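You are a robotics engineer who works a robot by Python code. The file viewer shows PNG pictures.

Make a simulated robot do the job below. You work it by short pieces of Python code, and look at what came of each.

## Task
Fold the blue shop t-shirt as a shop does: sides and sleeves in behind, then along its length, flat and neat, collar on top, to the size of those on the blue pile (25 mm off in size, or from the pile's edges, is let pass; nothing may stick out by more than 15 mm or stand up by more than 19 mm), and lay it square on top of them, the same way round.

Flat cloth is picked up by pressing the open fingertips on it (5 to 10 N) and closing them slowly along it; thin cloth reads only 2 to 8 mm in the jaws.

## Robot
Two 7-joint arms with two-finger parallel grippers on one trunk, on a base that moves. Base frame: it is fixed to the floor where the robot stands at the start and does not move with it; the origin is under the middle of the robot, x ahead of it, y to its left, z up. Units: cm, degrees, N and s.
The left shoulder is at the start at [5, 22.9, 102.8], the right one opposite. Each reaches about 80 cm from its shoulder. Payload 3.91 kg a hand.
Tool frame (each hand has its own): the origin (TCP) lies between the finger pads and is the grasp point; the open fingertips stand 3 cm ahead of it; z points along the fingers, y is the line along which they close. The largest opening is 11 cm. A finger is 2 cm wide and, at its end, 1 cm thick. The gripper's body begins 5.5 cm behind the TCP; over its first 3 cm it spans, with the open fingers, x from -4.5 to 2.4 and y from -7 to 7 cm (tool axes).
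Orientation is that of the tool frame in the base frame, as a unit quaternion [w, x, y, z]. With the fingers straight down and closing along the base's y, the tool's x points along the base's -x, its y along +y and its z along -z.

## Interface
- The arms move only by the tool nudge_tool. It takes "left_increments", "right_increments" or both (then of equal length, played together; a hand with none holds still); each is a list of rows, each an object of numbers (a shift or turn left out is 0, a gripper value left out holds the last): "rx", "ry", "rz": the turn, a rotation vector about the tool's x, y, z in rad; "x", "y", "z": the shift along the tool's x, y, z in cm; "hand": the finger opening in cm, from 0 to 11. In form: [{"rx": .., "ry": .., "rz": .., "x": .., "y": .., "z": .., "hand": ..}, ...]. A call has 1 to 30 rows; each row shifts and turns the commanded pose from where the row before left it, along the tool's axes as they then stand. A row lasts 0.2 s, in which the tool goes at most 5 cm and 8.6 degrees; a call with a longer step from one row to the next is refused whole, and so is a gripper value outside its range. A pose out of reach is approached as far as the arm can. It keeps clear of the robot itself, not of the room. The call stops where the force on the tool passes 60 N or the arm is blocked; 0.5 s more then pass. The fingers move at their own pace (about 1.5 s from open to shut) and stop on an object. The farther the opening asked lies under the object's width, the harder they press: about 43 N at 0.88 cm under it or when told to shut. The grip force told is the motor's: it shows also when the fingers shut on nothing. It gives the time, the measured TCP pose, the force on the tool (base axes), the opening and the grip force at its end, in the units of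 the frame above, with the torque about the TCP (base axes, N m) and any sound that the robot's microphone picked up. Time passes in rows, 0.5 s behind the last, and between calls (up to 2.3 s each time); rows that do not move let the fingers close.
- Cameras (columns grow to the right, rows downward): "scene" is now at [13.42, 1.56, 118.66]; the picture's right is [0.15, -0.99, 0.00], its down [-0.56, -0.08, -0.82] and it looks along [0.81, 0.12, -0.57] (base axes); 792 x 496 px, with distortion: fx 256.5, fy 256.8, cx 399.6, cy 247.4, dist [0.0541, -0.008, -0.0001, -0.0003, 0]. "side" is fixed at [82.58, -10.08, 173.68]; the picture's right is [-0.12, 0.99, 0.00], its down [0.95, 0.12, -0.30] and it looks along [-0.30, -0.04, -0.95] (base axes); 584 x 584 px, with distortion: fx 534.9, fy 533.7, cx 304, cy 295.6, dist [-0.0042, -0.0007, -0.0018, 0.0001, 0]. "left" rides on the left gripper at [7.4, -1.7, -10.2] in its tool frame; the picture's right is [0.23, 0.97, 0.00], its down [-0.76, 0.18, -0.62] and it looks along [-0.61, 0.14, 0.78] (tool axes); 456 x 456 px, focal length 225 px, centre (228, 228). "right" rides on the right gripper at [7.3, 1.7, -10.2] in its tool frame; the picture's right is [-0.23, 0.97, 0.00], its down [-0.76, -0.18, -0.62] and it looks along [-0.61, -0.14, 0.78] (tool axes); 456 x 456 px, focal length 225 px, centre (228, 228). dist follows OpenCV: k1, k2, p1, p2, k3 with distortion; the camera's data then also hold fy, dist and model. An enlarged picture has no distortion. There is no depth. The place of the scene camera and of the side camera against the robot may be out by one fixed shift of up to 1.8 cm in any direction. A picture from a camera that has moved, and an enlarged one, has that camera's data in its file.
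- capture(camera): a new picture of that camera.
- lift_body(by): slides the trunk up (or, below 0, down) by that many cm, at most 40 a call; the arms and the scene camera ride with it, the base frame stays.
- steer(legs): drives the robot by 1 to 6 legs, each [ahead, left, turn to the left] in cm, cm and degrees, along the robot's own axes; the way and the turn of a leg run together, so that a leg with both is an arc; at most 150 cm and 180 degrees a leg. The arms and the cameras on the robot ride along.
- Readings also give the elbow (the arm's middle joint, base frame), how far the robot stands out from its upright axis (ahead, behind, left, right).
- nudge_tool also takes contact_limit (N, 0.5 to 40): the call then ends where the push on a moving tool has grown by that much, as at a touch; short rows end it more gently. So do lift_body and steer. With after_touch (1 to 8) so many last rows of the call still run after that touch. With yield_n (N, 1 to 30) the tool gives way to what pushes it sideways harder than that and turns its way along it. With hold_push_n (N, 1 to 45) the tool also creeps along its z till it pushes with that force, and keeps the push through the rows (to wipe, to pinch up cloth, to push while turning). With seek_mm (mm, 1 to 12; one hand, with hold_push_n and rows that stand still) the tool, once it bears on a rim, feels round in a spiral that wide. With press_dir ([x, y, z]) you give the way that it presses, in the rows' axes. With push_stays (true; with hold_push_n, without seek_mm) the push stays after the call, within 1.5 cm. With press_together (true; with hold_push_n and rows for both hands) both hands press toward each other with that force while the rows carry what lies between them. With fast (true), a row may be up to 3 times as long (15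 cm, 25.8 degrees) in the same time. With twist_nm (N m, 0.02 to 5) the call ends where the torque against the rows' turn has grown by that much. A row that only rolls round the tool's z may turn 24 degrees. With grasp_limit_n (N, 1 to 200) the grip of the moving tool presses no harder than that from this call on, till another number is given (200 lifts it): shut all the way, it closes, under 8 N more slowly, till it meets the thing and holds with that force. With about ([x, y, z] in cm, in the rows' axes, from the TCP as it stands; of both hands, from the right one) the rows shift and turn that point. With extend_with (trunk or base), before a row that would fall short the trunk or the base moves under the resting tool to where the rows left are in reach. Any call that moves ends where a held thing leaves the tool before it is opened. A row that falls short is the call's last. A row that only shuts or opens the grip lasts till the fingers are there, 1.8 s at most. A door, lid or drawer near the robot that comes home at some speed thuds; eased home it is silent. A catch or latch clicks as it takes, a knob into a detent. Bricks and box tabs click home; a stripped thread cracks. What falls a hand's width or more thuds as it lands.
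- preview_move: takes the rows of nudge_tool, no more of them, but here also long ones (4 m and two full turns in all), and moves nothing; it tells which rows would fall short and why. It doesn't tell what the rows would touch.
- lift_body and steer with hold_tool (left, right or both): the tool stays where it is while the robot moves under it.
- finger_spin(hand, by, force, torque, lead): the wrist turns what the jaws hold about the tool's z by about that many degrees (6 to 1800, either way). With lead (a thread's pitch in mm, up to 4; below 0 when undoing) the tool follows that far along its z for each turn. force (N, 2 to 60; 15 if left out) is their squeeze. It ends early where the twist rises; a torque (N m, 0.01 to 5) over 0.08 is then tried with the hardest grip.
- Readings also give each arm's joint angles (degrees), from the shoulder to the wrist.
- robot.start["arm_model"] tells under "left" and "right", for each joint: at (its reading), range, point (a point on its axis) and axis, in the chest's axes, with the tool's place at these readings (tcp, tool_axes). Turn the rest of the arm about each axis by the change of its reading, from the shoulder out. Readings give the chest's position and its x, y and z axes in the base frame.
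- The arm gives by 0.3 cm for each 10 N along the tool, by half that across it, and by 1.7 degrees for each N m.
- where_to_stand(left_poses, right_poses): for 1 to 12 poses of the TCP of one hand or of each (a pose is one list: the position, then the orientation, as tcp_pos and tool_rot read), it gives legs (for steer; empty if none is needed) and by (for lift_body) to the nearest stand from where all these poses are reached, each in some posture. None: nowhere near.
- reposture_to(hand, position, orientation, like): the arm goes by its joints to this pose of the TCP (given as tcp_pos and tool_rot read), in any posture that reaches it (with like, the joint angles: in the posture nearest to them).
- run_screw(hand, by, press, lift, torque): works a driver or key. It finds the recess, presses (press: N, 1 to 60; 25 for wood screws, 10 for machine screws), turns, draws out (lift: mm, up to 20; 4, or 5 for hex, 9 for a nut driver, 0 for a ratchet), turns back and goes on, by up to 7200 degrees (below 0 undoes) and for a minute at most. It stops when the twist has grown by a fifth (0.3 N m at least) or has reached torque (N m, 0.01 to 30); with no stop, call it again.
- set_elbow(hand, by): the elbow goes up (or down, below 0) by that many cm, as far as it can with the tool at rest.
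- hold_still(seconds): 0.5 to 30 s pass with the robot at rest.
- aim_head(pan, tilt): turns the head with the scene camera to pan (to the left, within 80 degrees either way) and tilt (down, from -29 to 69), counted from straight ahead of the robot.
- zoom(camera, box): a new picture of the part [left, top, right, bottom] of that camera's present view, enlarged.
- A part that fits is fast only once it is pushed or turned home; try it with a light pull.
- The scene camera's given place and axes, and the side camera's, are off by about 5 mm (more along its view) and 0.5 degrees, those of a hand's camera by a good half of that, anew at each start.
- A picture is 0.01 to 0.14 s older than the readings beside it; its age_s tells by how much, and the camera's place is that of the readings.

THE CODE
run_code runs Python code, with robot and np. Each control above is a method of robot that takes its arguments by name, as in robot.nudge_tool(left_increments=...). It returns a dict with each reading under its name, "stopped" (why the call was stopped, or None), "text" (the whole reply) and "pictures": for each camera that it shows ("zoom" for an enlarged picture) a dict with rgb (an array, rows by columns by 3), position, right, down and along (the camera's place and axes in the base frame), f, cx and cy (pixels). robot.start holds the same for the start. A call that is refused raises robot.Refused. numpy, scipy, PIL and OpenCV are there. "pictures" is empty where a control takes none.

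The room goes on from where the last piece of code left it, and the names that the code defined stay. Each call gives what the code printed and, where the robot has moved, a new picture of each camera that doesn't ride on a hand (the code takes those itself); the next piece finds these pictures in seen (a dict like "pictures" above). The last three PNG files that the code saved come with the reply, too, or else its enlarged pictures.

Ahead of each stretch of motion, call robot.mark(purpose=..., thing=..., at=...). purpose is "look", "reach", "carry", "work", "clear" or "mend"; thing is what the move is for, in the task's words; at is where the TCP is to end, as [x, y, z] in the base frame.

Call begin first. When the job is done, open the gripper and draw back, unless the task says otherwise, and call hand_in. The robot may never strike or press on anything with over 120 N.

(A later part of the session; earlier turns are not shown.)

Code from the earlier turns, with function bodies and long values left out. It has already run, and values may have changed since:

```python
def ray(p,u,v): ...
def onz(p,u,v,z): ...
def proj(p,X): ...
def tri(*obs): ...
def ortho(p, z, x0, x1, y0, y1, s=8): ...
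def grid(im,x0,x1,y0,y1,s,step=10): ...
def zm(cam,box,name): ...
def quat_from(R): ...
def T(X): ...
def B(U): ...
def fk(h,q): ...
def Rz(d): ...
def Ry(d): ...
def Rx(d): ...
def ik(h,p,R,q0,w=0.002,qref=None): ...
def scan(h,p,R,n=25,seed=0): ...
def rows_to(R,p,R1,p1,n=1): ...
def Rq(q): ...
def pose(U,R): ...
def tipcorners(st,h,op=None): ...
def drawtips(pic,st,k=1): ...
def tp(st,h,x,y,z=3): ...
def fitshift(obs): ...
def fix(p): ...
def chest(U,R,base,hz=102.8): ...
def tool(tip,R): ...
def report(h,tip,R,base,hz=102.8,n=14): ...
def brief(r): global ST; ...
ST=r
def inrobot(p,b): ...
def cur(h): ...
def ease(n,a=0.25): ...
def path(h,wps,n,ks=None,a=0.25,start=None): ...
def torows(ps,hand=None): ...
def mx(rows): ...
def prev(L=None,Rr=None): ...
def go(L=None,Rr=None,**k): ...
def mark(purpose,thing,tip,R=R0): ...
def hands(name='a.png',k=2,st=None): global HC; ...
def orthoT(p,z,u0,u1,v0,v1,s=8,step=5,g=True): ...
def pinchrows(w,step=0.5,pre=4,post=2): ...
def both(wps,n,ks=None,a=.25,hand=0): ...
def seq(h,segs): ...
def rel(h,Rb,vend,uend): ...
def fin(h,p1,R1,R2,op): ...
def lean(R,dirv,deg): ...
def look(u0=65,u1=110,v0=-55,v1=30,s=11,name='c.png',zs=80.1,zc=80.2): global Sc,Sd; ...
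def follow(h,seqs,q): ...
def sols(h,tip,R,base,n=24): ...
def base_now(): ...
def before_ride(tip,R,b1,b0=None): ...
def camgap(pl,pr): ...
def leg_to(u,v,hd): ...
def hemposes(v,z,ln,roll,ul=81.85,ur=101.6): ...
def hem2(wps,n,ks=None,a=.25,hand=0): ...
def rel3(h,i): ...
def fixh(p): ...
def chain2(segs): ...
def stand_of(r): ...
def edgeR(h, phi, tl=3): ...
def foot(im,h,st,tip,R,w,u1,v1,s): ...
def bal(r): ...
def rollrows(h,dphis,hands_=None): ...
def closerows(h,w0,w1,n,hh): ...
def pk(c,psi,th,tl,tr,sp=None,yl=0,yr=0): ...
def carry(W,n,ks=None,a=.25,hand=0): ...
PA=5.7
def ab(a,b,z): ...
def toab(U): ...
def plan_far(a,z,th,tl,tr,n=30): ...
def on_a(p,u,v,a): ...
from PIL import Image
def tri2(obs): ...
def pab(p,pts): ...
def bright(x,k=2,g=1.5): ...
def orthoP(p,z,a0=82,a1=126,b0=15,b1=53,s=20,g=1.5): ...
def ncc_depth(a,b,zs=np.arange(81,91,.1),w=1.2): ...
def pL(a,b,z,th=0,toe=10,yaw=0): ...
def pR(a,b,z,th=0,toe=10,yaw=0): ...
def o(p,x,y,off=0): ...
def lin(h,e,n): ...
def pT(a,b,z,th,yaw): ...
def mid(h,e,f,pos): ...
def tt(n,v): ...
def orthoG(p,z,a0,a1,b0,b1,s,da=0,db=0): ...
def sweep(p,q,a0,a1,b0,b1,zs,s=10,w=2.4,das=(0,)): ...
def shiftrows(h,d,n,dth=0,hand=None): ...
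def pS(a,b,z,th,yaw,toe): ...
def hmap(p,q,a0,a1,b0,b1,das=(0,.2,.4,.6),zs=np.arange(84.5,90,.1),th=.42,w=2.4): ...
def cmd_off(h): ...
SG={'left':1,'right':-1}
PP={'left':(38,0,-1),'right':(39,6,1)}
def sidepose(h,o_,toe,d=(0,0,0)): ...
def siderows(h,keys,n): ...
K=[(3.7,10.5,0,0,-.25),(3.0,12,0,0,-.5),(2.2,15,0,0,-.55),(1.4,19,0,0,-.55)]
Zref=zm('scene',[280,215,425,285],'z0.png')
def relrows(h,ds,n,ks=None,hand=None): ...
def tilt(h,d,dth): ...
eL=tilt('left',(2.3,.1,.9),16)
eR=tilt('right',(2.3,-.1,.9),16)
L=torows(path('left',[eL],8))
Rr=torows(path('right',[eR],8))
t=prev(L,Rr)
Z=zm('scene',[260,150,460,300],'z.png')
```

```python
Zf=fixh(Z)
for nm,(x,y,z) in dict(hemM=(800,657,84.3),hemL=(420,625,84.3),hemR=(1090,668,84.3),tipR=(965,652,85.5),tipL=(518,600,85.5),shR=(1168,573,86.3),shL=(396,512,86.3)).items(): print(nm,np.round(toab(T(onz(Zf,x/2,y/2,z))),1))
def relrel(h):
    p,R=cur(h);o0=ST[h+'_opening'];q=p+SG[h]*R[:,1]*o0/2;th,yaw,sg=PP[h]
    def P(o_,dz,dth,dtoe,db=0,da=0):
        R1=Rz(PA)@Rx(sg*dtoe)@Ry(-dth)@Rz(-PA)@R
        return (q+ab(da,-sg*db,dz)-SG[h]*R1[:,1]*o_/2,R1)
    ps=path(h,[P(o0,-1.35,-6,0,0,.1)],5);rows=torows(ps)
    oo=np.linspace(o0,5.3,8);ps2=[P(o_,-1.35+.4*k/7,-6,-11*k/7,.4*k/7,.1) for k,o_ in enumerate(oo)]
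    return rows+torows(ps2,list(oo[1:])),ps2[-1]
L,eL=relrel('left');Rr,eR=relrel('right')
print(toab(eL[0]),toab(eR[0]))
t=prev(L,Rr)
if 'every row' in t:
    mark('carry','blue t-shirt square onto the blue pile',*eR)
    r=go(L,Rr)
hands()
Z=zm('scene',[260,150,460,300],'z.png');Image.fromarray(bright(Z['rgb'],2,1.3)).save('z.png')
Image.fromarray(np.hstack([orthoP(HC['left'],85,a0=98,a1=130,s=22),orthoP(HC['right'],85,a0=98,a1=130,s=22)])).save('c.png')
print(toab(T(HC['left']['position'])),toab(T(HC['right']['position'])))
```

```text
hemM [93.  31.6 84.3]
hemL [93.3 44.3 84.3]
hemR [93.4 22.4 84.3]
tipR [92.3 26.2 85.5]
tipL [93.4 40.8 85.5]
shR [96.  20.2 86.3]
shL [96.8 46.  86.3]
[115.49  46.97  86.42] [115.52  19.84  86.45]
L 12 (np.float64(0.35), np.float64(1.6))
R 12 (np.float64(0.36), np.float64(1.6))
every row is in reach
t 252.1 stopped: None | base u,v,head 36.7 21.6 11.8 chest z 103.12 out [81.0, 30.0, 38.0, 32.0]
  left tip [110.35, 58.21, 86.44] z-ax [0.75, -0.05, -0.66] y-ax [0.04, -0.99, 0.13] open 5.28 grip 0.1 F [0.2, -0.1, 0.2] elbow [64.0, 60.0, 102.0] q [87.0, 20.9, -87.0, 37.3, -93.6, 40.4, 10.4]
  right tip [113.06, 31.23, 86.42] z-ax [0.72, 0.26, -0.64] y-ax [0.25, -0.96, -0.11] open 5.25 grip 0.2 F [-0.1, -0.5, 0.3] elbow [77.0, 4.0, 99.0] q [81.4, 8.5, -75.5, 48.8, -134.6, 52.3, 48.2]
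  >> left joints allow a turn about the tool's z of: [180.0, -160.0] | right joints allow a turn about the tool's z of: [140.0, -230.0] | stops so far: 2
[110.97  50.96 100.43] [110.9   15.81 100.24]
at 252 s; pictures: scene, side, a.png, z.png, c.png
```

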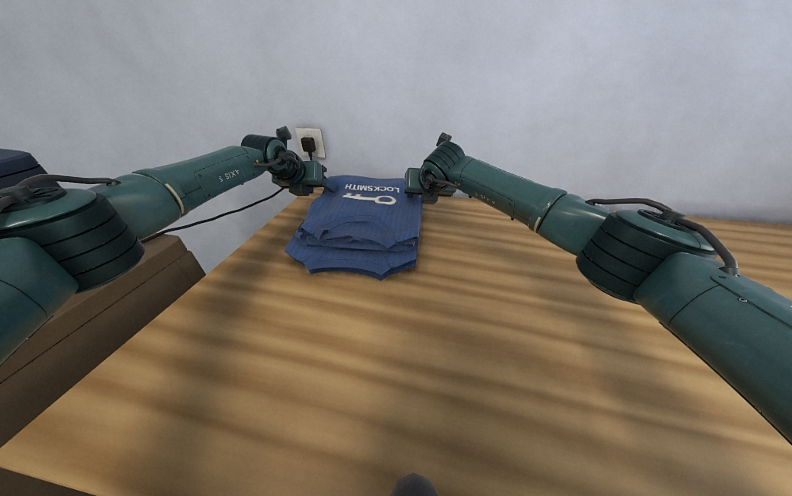

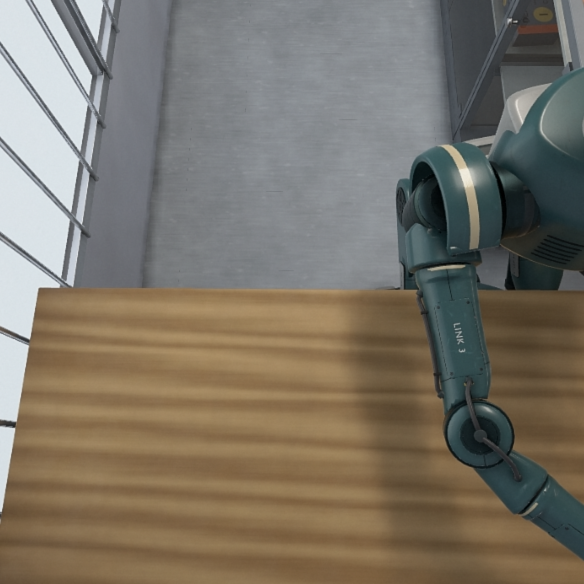

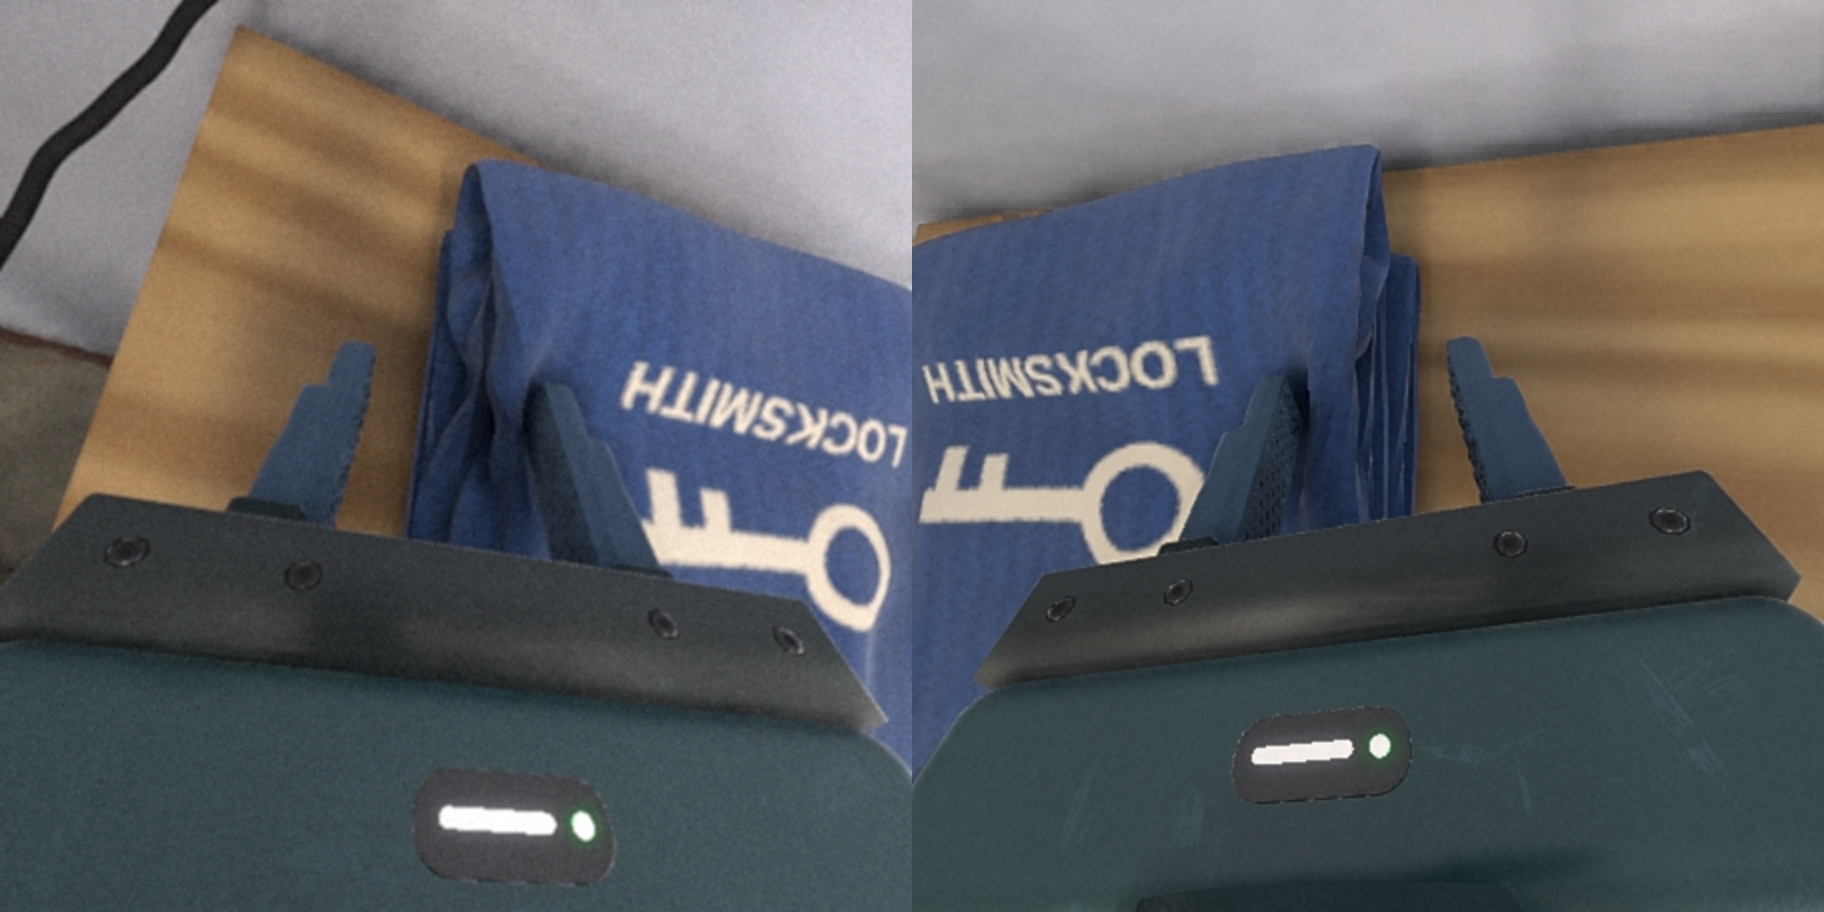

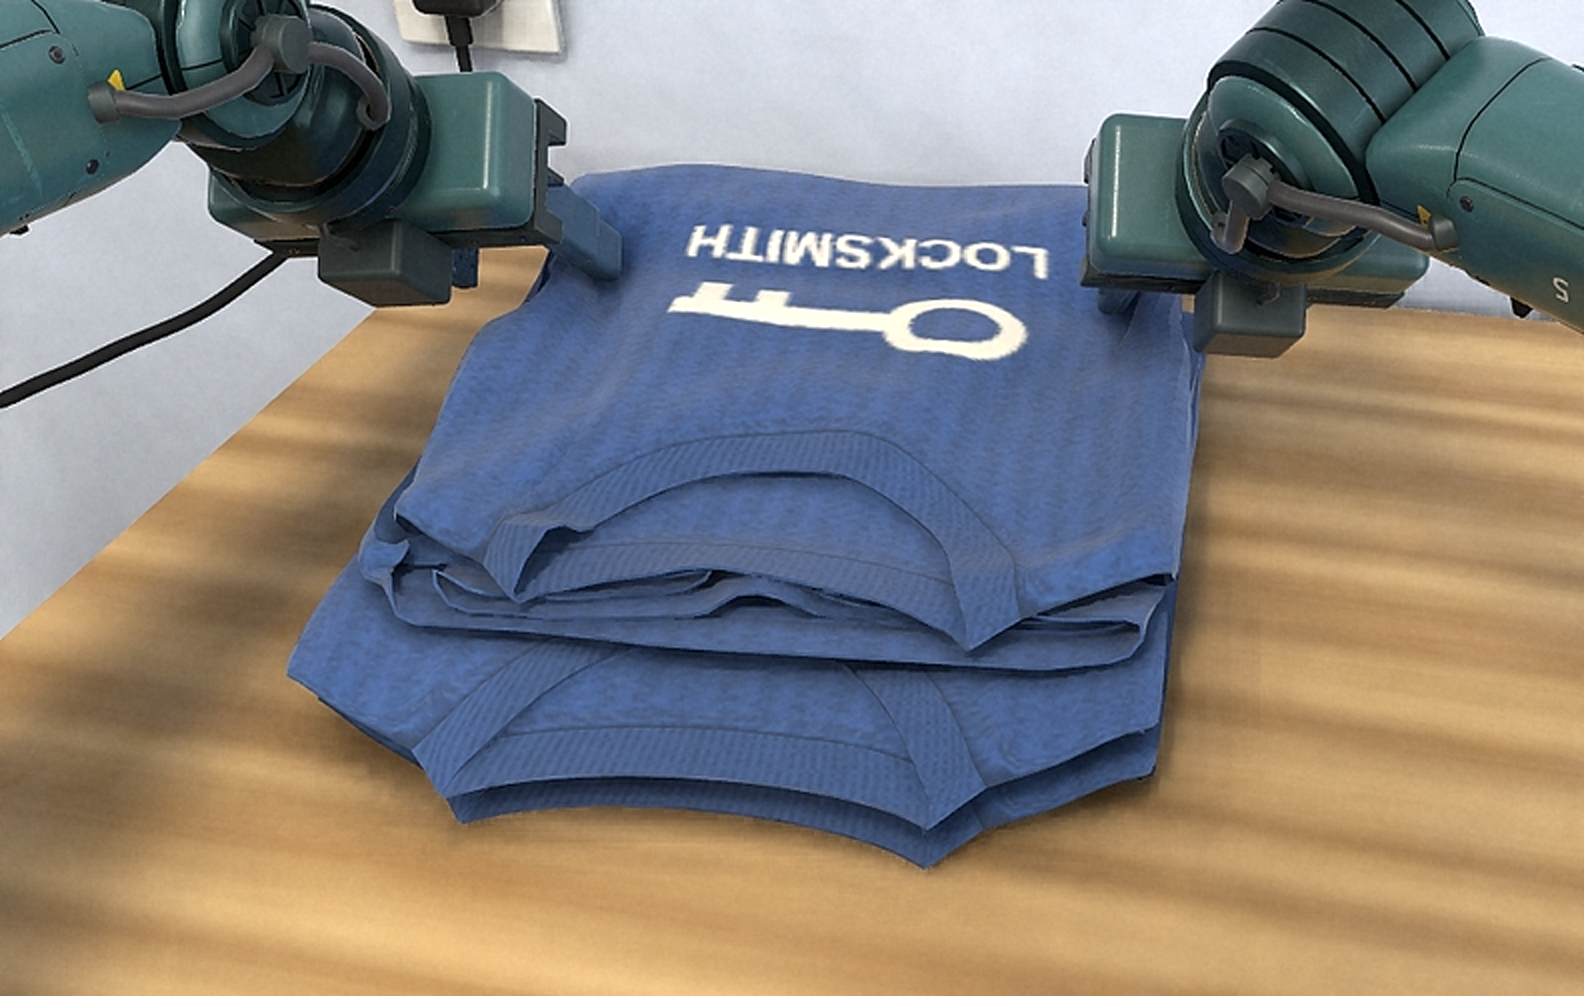

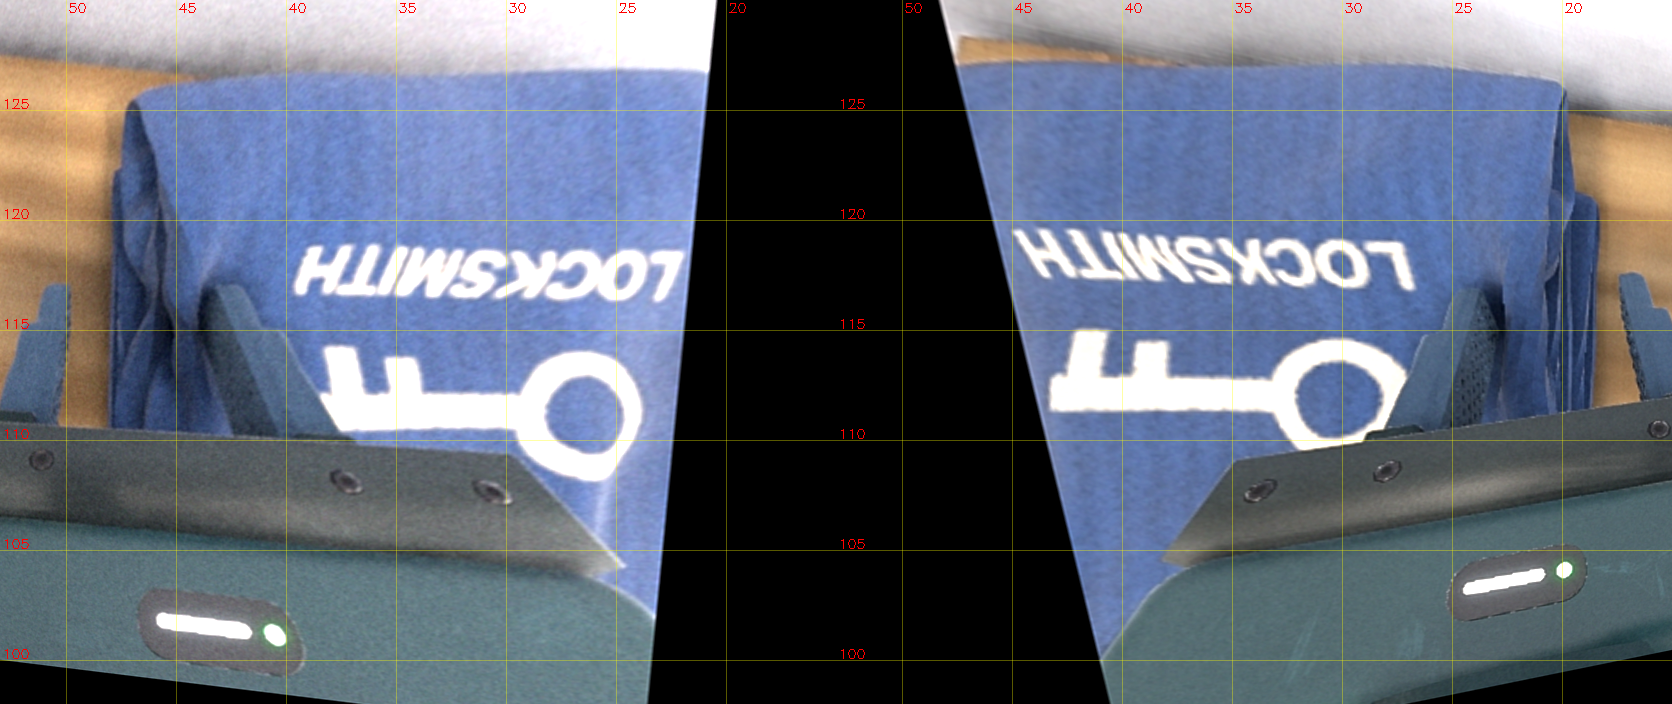

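```python
hl=pL(96.6,43.8,89.8,3,10);hr=pR(95.8,23.2,89.5,3,10)
def stroke(h,e,sg,out):
    p,R=cur(h);w1=(p+ab(0,sg*out,-.1),R);w2=(p+ab(-.6,sg*(out+.4),3.2),R)
    q=toab(e[0]);w3=mid(h,e,.55,ab(104,q[1]+sg*1.5,92))
    r1=torows(path(h,[w1,w2],7,[0,.5,1]),5.3)
    return r1+torows(path(h,[w3,e],16,[0,.55,1],start=w2),3.0)
L=stroke('left',hl,1,2.4);Rr=stroke('right',hr,-1,1.8)
t=prev(L,Rr)
if 'every row' in t:
    mark('work','stroke the side edges of the blue t-shirt flat',cur('right')[0]+ab(-.6,-2.2,3.2),cur('right')[1])
    r=go(L[:7],Rr[:7])
    E1={c:robot.capture(camera=c)['pictures'][c] for c in('left','right')}
    mark('reach','shoulders of the blue t-shirt, to draw them flat',*hr)
    r=go(L[7:],Rr[7:])
    hands()
    Image.fromarray(np.vstack([np.hstack([bright(E1[c]['rgb'][:300],2,1.3) for c in('left','right')]),np.hstack([bright(HC[c]['rgb'][:280],2,1.3) for c in('left','right')])])).save('a.png')
    Z=zm('scene',[260,150,460,300],'z.png');Image.fromarray(bright(Z['rgb'],2,1.3)).save('z.png')
    Image.fromarray(np.hstack([orthoP(HC['left'],86,a1=112,s=22),orthoP(HC['right'],86,a1=112,s=22)])).save('c.png')
```

```text
L 23 (np.float64(1.76), np.float64(7.9))
R 23 (np.float64(1.72), np.float64(7.5))
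every row is in reach
t 254.0 stopped: None | base u,v,head 36.7 21.6 11.8 chest z 103.12 out [81.0, 30.0, 39.0, 35.0]
  left tip [109.46, 61.01, 89.62] z-ax [0.75, -0.06, -0.66] y-ax [0.04, -0.99, 0.13] open 5.28 grip 0.0 F [0.4, 0.1, 0.0] elbow [63.0, 61.0, 103.0] q [89.5, 24.1, -85.2, 38.2, -91.6, 44.0, 7.0]
  right tip [112.64, 29.02, 89.63] z-ax [0.72, 0.26, -0.64] y-ax [0.25, -0.96, -0.11] open 5.25 grip 0.0 F [-0.1, -0.2, 0.0] elbow [77.0, 1.0, 100.0] q [83.3, 13.5, -74.3, 55.7, -132.8, 56.4, 47.7]
  >> left joints allow a turn about the tool's z of: [180.0, -160.0] | right joints allow a turn about the tool's z of: [140.0, -230.0] | stops so far: 2
t 257.6 stopped: None | base u,v,head 36.7 21.6 11.8 chest z 103.12 out [66.0, 30.0, 42.0, 32.0]
  left tip [91.76, 53.15, 89.89] z-ax [0.06, -0.17, -0.98] y-ax [-0.99, -0.1, -0.05] open 3.17 grip 0.0 F [0.4, -0.2, 0.2] elbow [61.0, 63.0, 107.0] q [96.9, 28.6, -86.0, 56.7, -80.9, 93.0, -67.1]
  right tip [92.97, 32.57, 89.54] z-ax [0.03, 0.18, -0.98] y-ax [0.99, 0.1, 0.05] open 3.17 grip 0.0 F [-0.1, -0.2, 0.2] elbow [77.0, 4.0, 104.0] q [91.4, 8.3, -75.3, 59.3, -93.4, 93.7, -33.1]
  >> left joints allow a turn about the tool's z of: [100.0, -240.0] | right joints allow a turn about the tool's z of: [200.0, -130.0] | stops so far: 2
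at 258 s; pictures: scene, side, a.png, z.png, c.png
```

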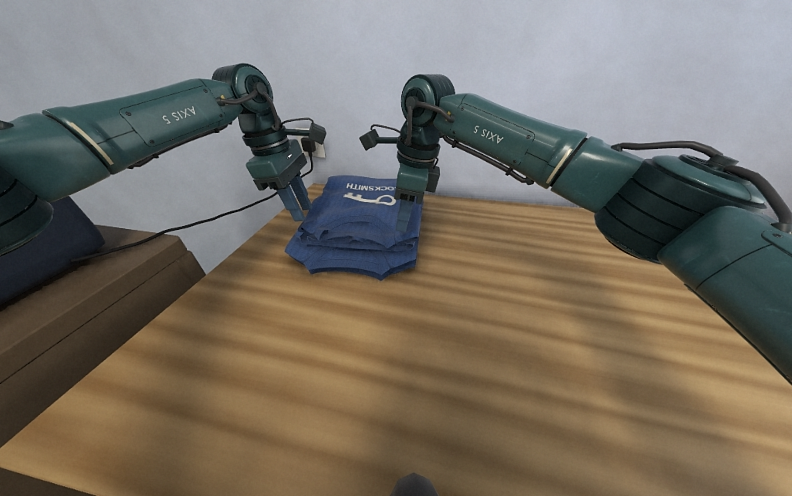

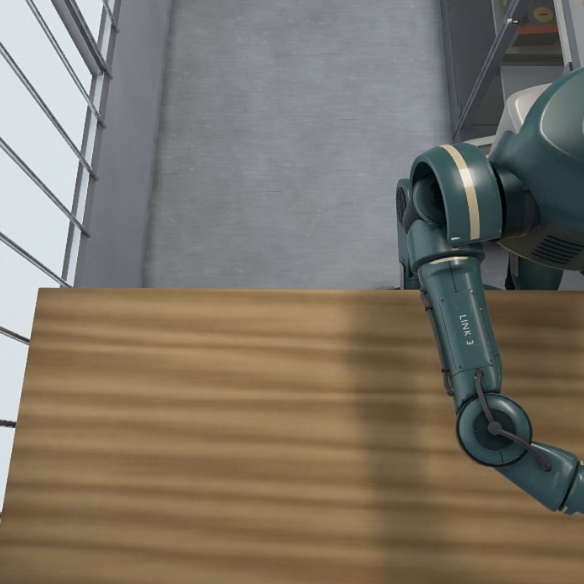

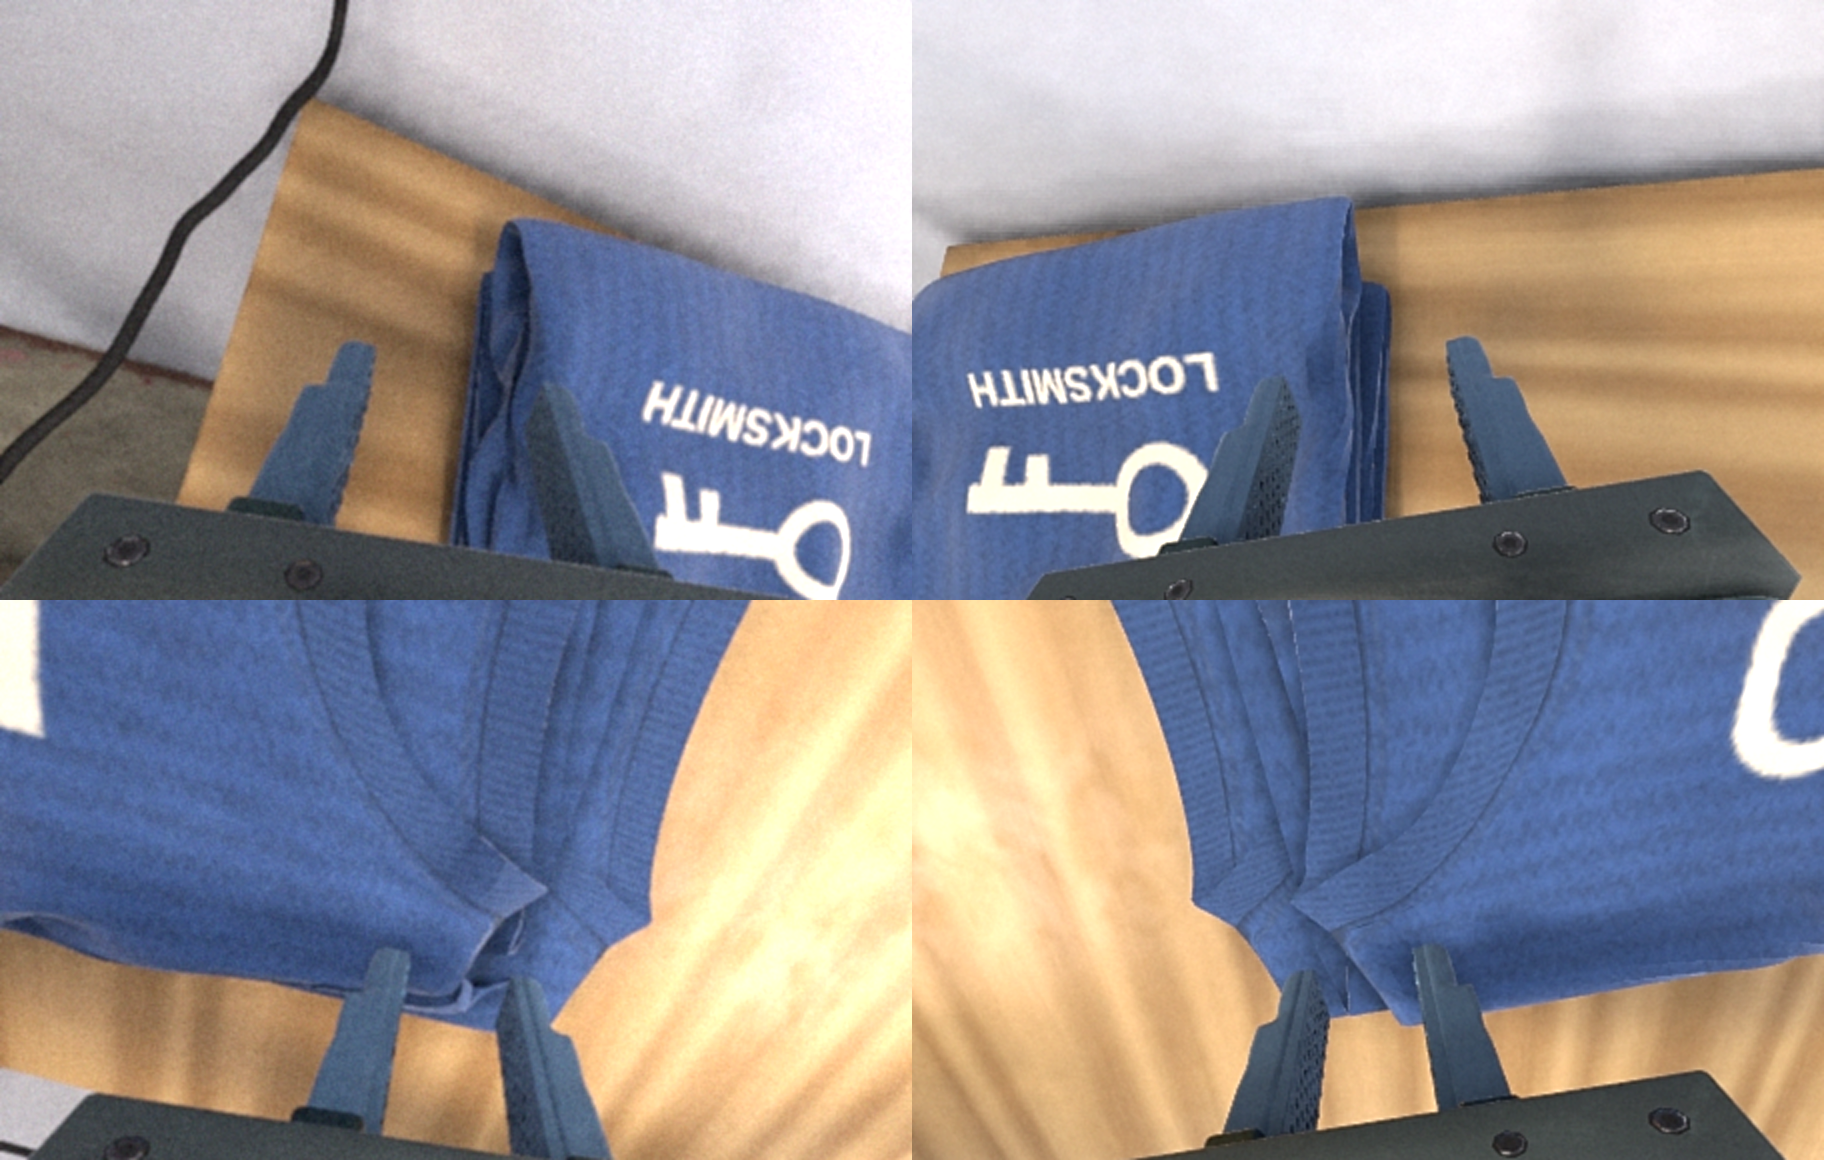

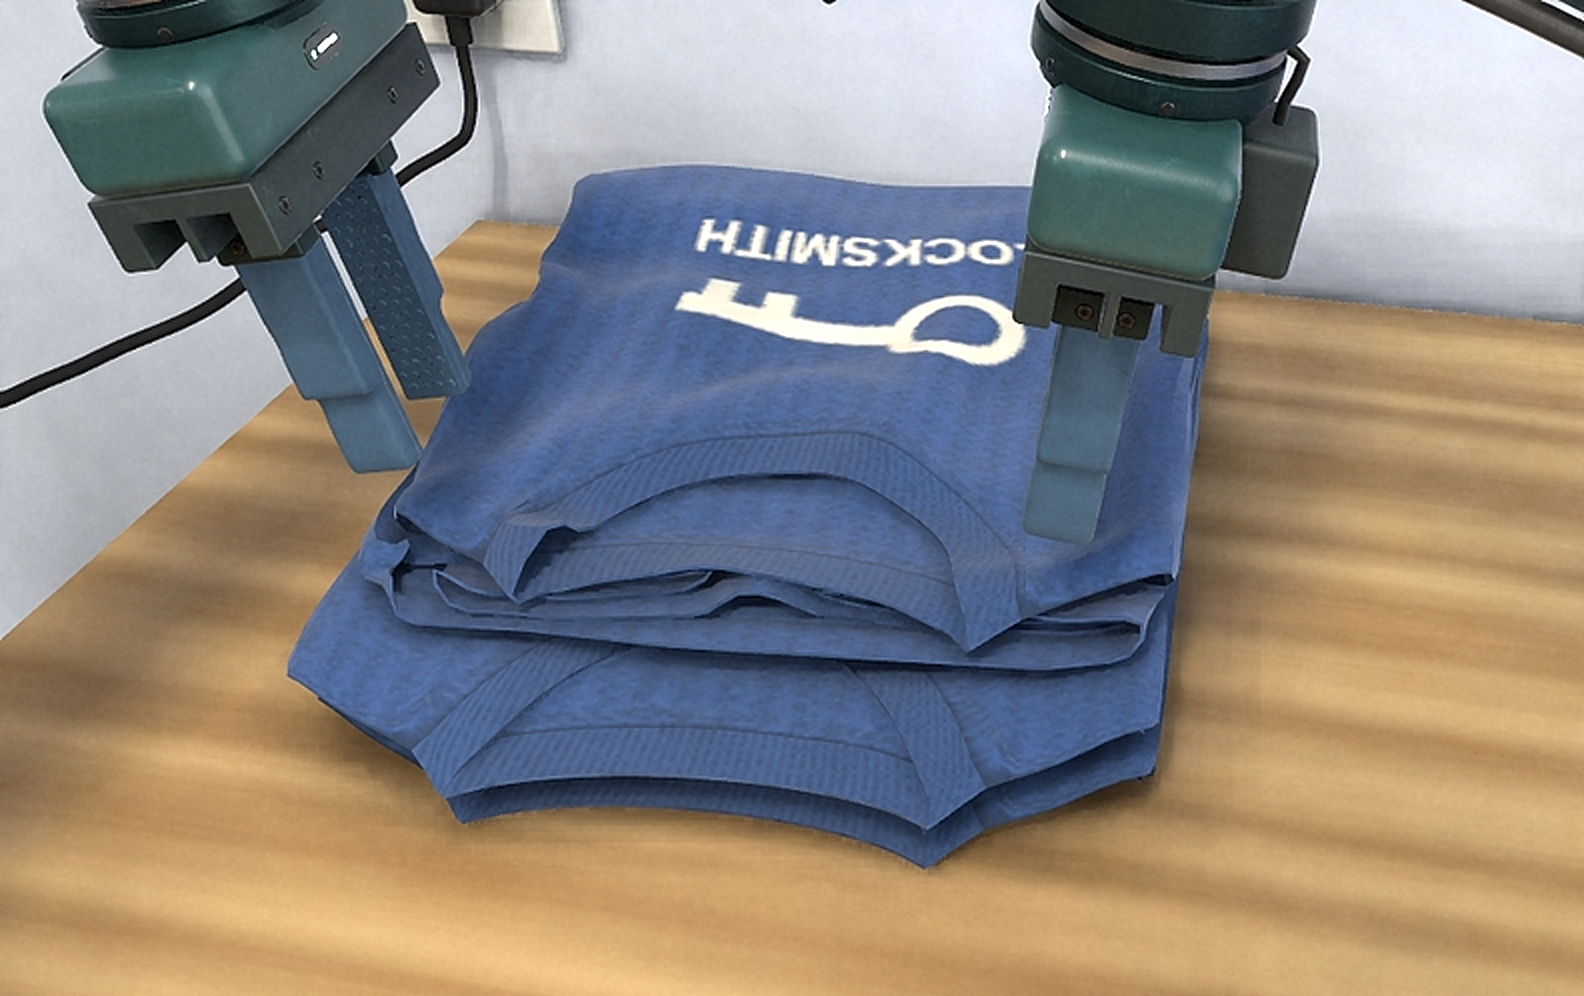

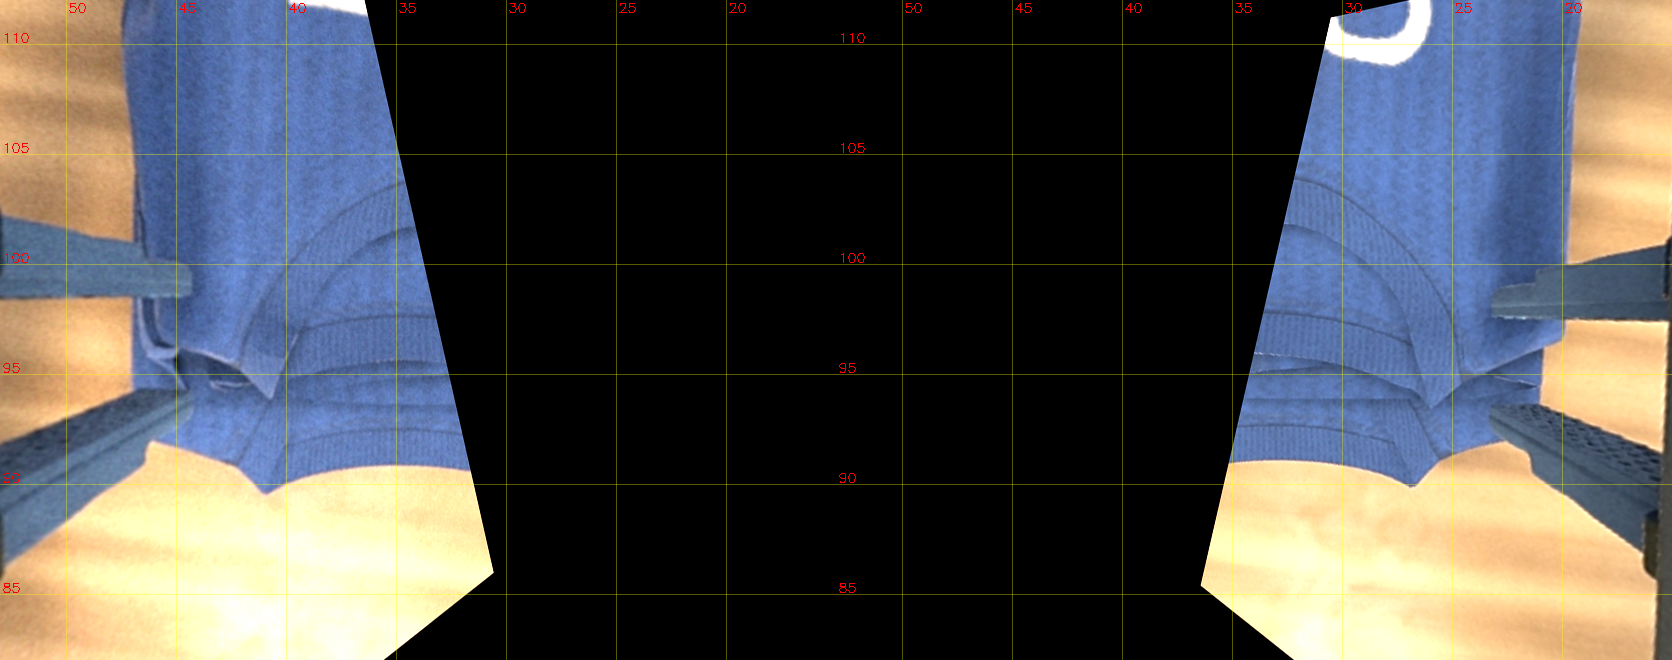

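```python
eL=pL(97.05,43.5,85.15,1,10);eR=pR(96.15,23.2,85.05,1,10)
L=torows(path('left',[eL],8));Rr=torows(path('right',[eR],8))
t=prev(L,Rr)
if 'every row' in t:
    mark('reach','shoulders of the blue t-shirt, to draw them flat',*eR)
    r=go(L,Rr,contact_limit=7)
    hands()
    Z=zm('scene',[280,205,425,285],'z.png')
```

```text
L 8 (np.float64(0.8), np.float64(0.3))
R 8 (np.float64(0.75), np.float64(0.3))
every row is in reach
t 260.3 stopped: None | base u,v,head 36.7 21.6 11.8 chest z 103.12 out [67.0, 30.0, 41.0, 32.0]
  left tip [92.27, 52.92, 85.26] z-ax [0.04, -0.17, -0.98] y-ax [-0.99, -0.1, -0.02] open 2.89 grip 0.6 F [0.5, -0.9, 2.9] elbow [62.0, 63.0, 105.0] q [92.5, 27.1, -86.9, 54.3, -81.7, 89.8, -68.7]
  right tip [93.37, 32.62, 85.19] z-ax [0.0, 0.18, -0.98] y-ax [0.99, 0.1, 0.02] open 2.96 grip 0.1 F [0.6, -0.3, 2.4] elbow [77.0, 4.0, 102.0] q [87.4, 8.0, -76.8, 57.5, -94.3, 90.4, -35.3]
  >> left joints allow a turn about the tool's z of: [100.0, -240.0] | right joints allow a turn about the tool's z of: [210.0, -130.0] | stops so far: 2
at 260 s; pictures: scene, side, a.png, z.png
```

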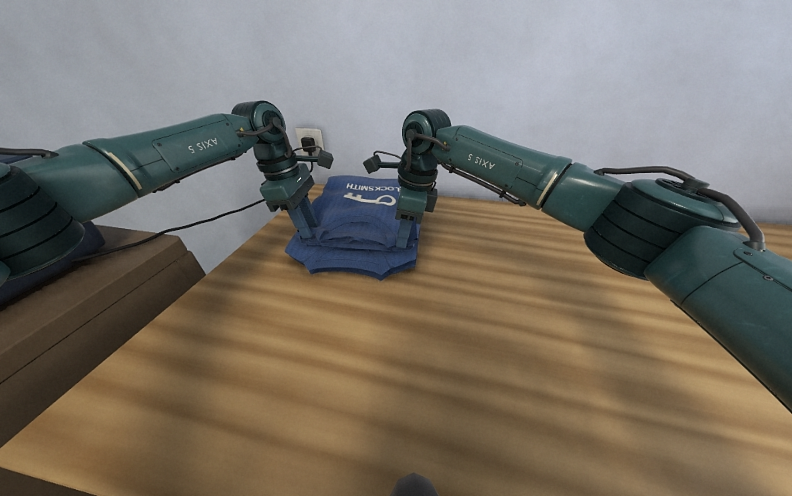

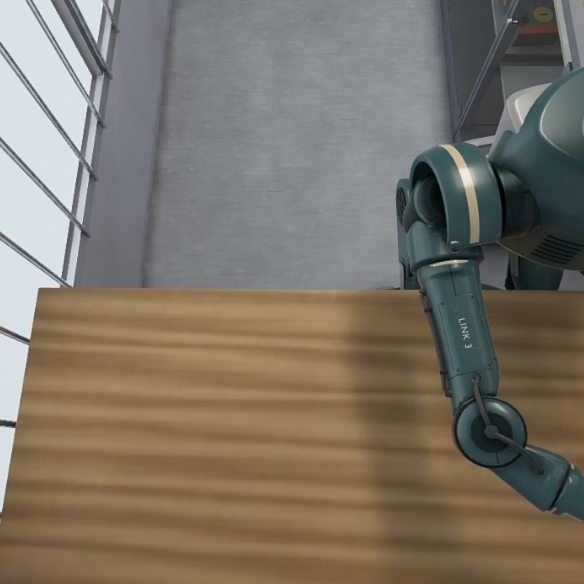

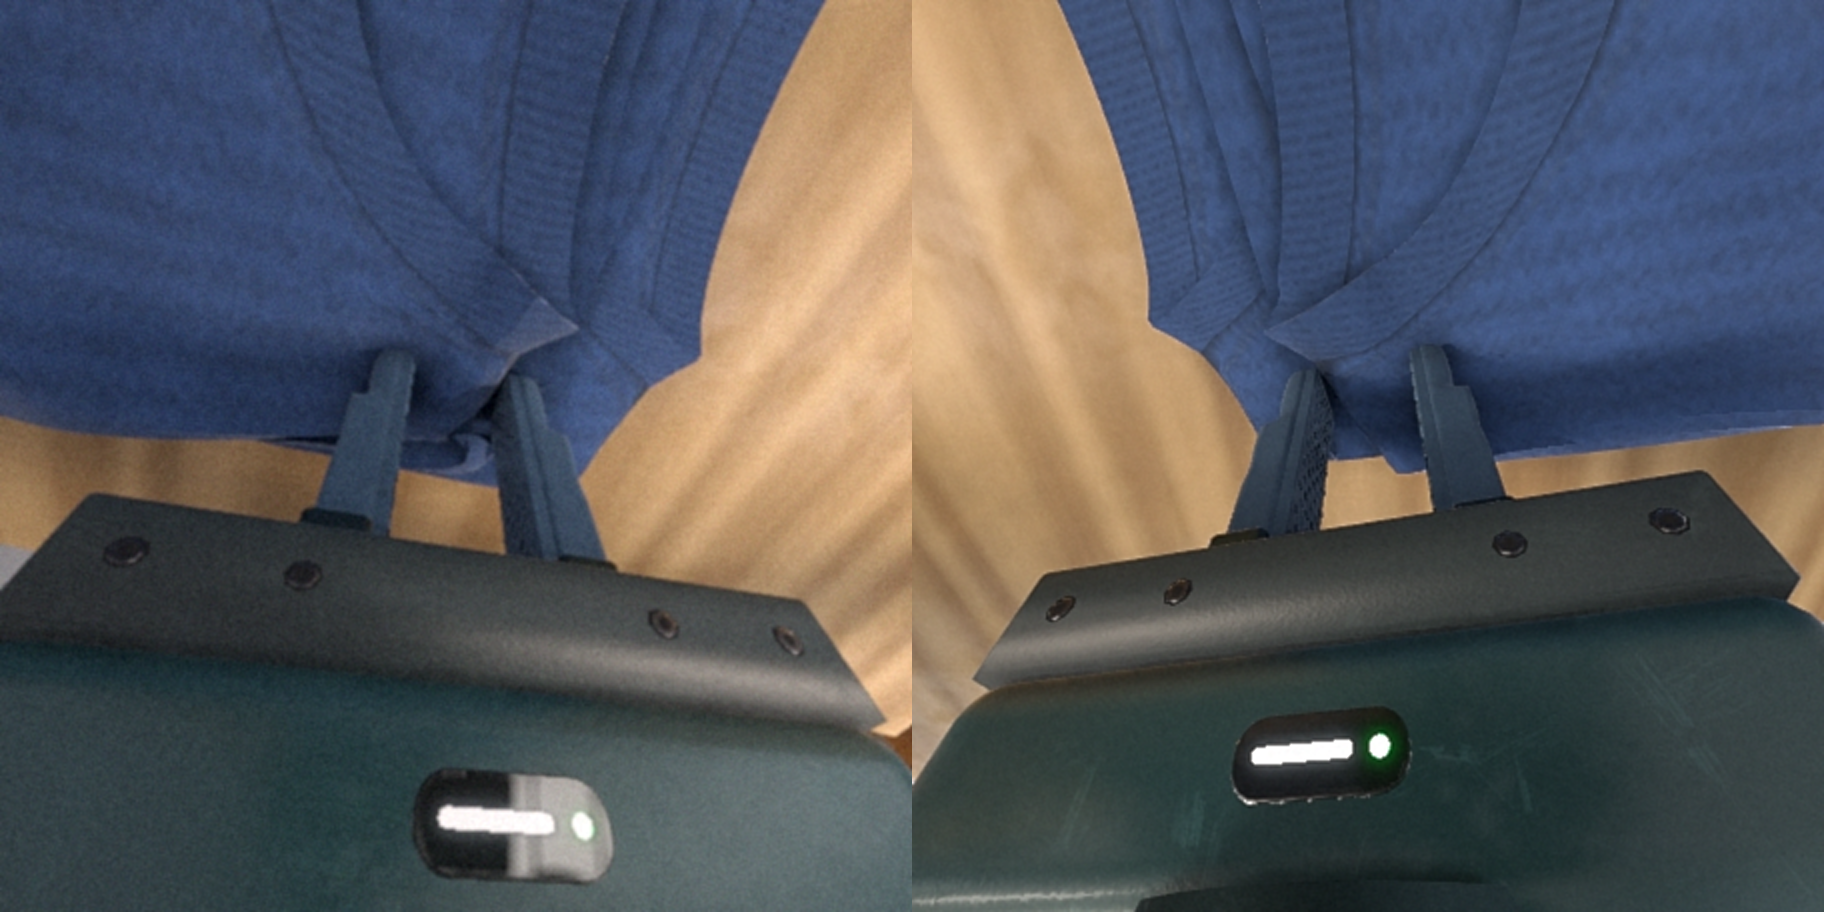

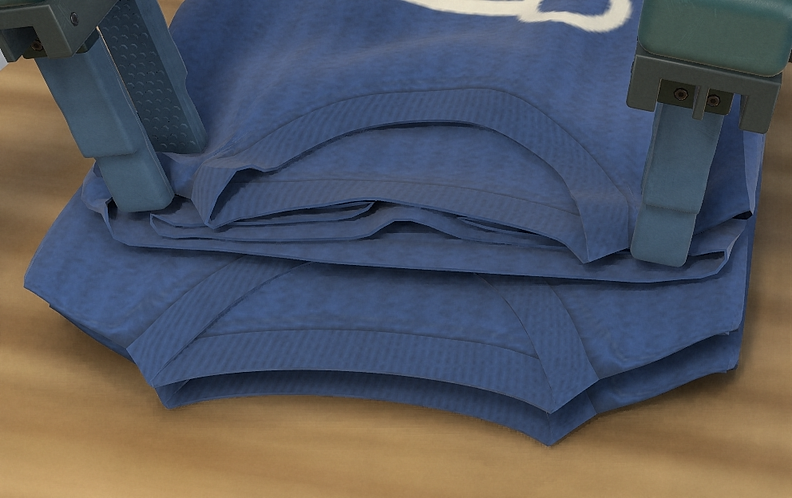

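```python
n=7
def closerows(h,d):
    p,R=cur(h);return torows([(p+ab(*d)*k/n,R) for k in range(n+1)],list(np.linspace(2.9,0,n+1)[1:]))+[{'hand':0}]*2
L=closerows('left',(-1.05,0,-.1));Rr=closerows('right',(-1.1,0,-.15))
mark('work','pinch the shoulders of the blue t-shirt',cur('right')[0]+ab(-1.1,0,0),cur('right')[1])
r=go(L,Rr,grasp_limit_n=15)
hands()
Z=zm('scene',[280,205,425,285],'z.png')
```

```text
t 262.2 stopped: None | base u,v,head 36.7 21.6 11.8 chest z 103.12 out [66.0, 30.0, 42.0, 33.0]
  left tip [91.28, 52.8, 85.24] z-ax [0.04, -0.17, -0.98] y-ax [-0.99, -0.1, -0.02] open 0.39 grip 9.4 F [1.5, -0.3, 3.2] elbow [61.0, 64.0, 104.0] q [92.4, 29.4, -86.9, 58.7, -81.8, 89.6, -66.4]
  right tip [92.37, 32.5, 85.05] z-ax [0.0, 0.18, -0.98] y-ax [0.99, 0.1, 0.02] open 0.16 grip 26.9 F [2.1, 0.6, 4.1] elbow [77.0, 3.0, 102.0] q [87.0, 9.5, -76.8, 61.4, -94.2, 90.4, -32.9]
  >> left joints allow a turn about the tool's z of: [100.0, -240.0] | right joints allow a turn about the tool's z of: [200.0, -140.0] | stops so far: 2
at 263 s; pictures: scene, side, a.png, z.png
```

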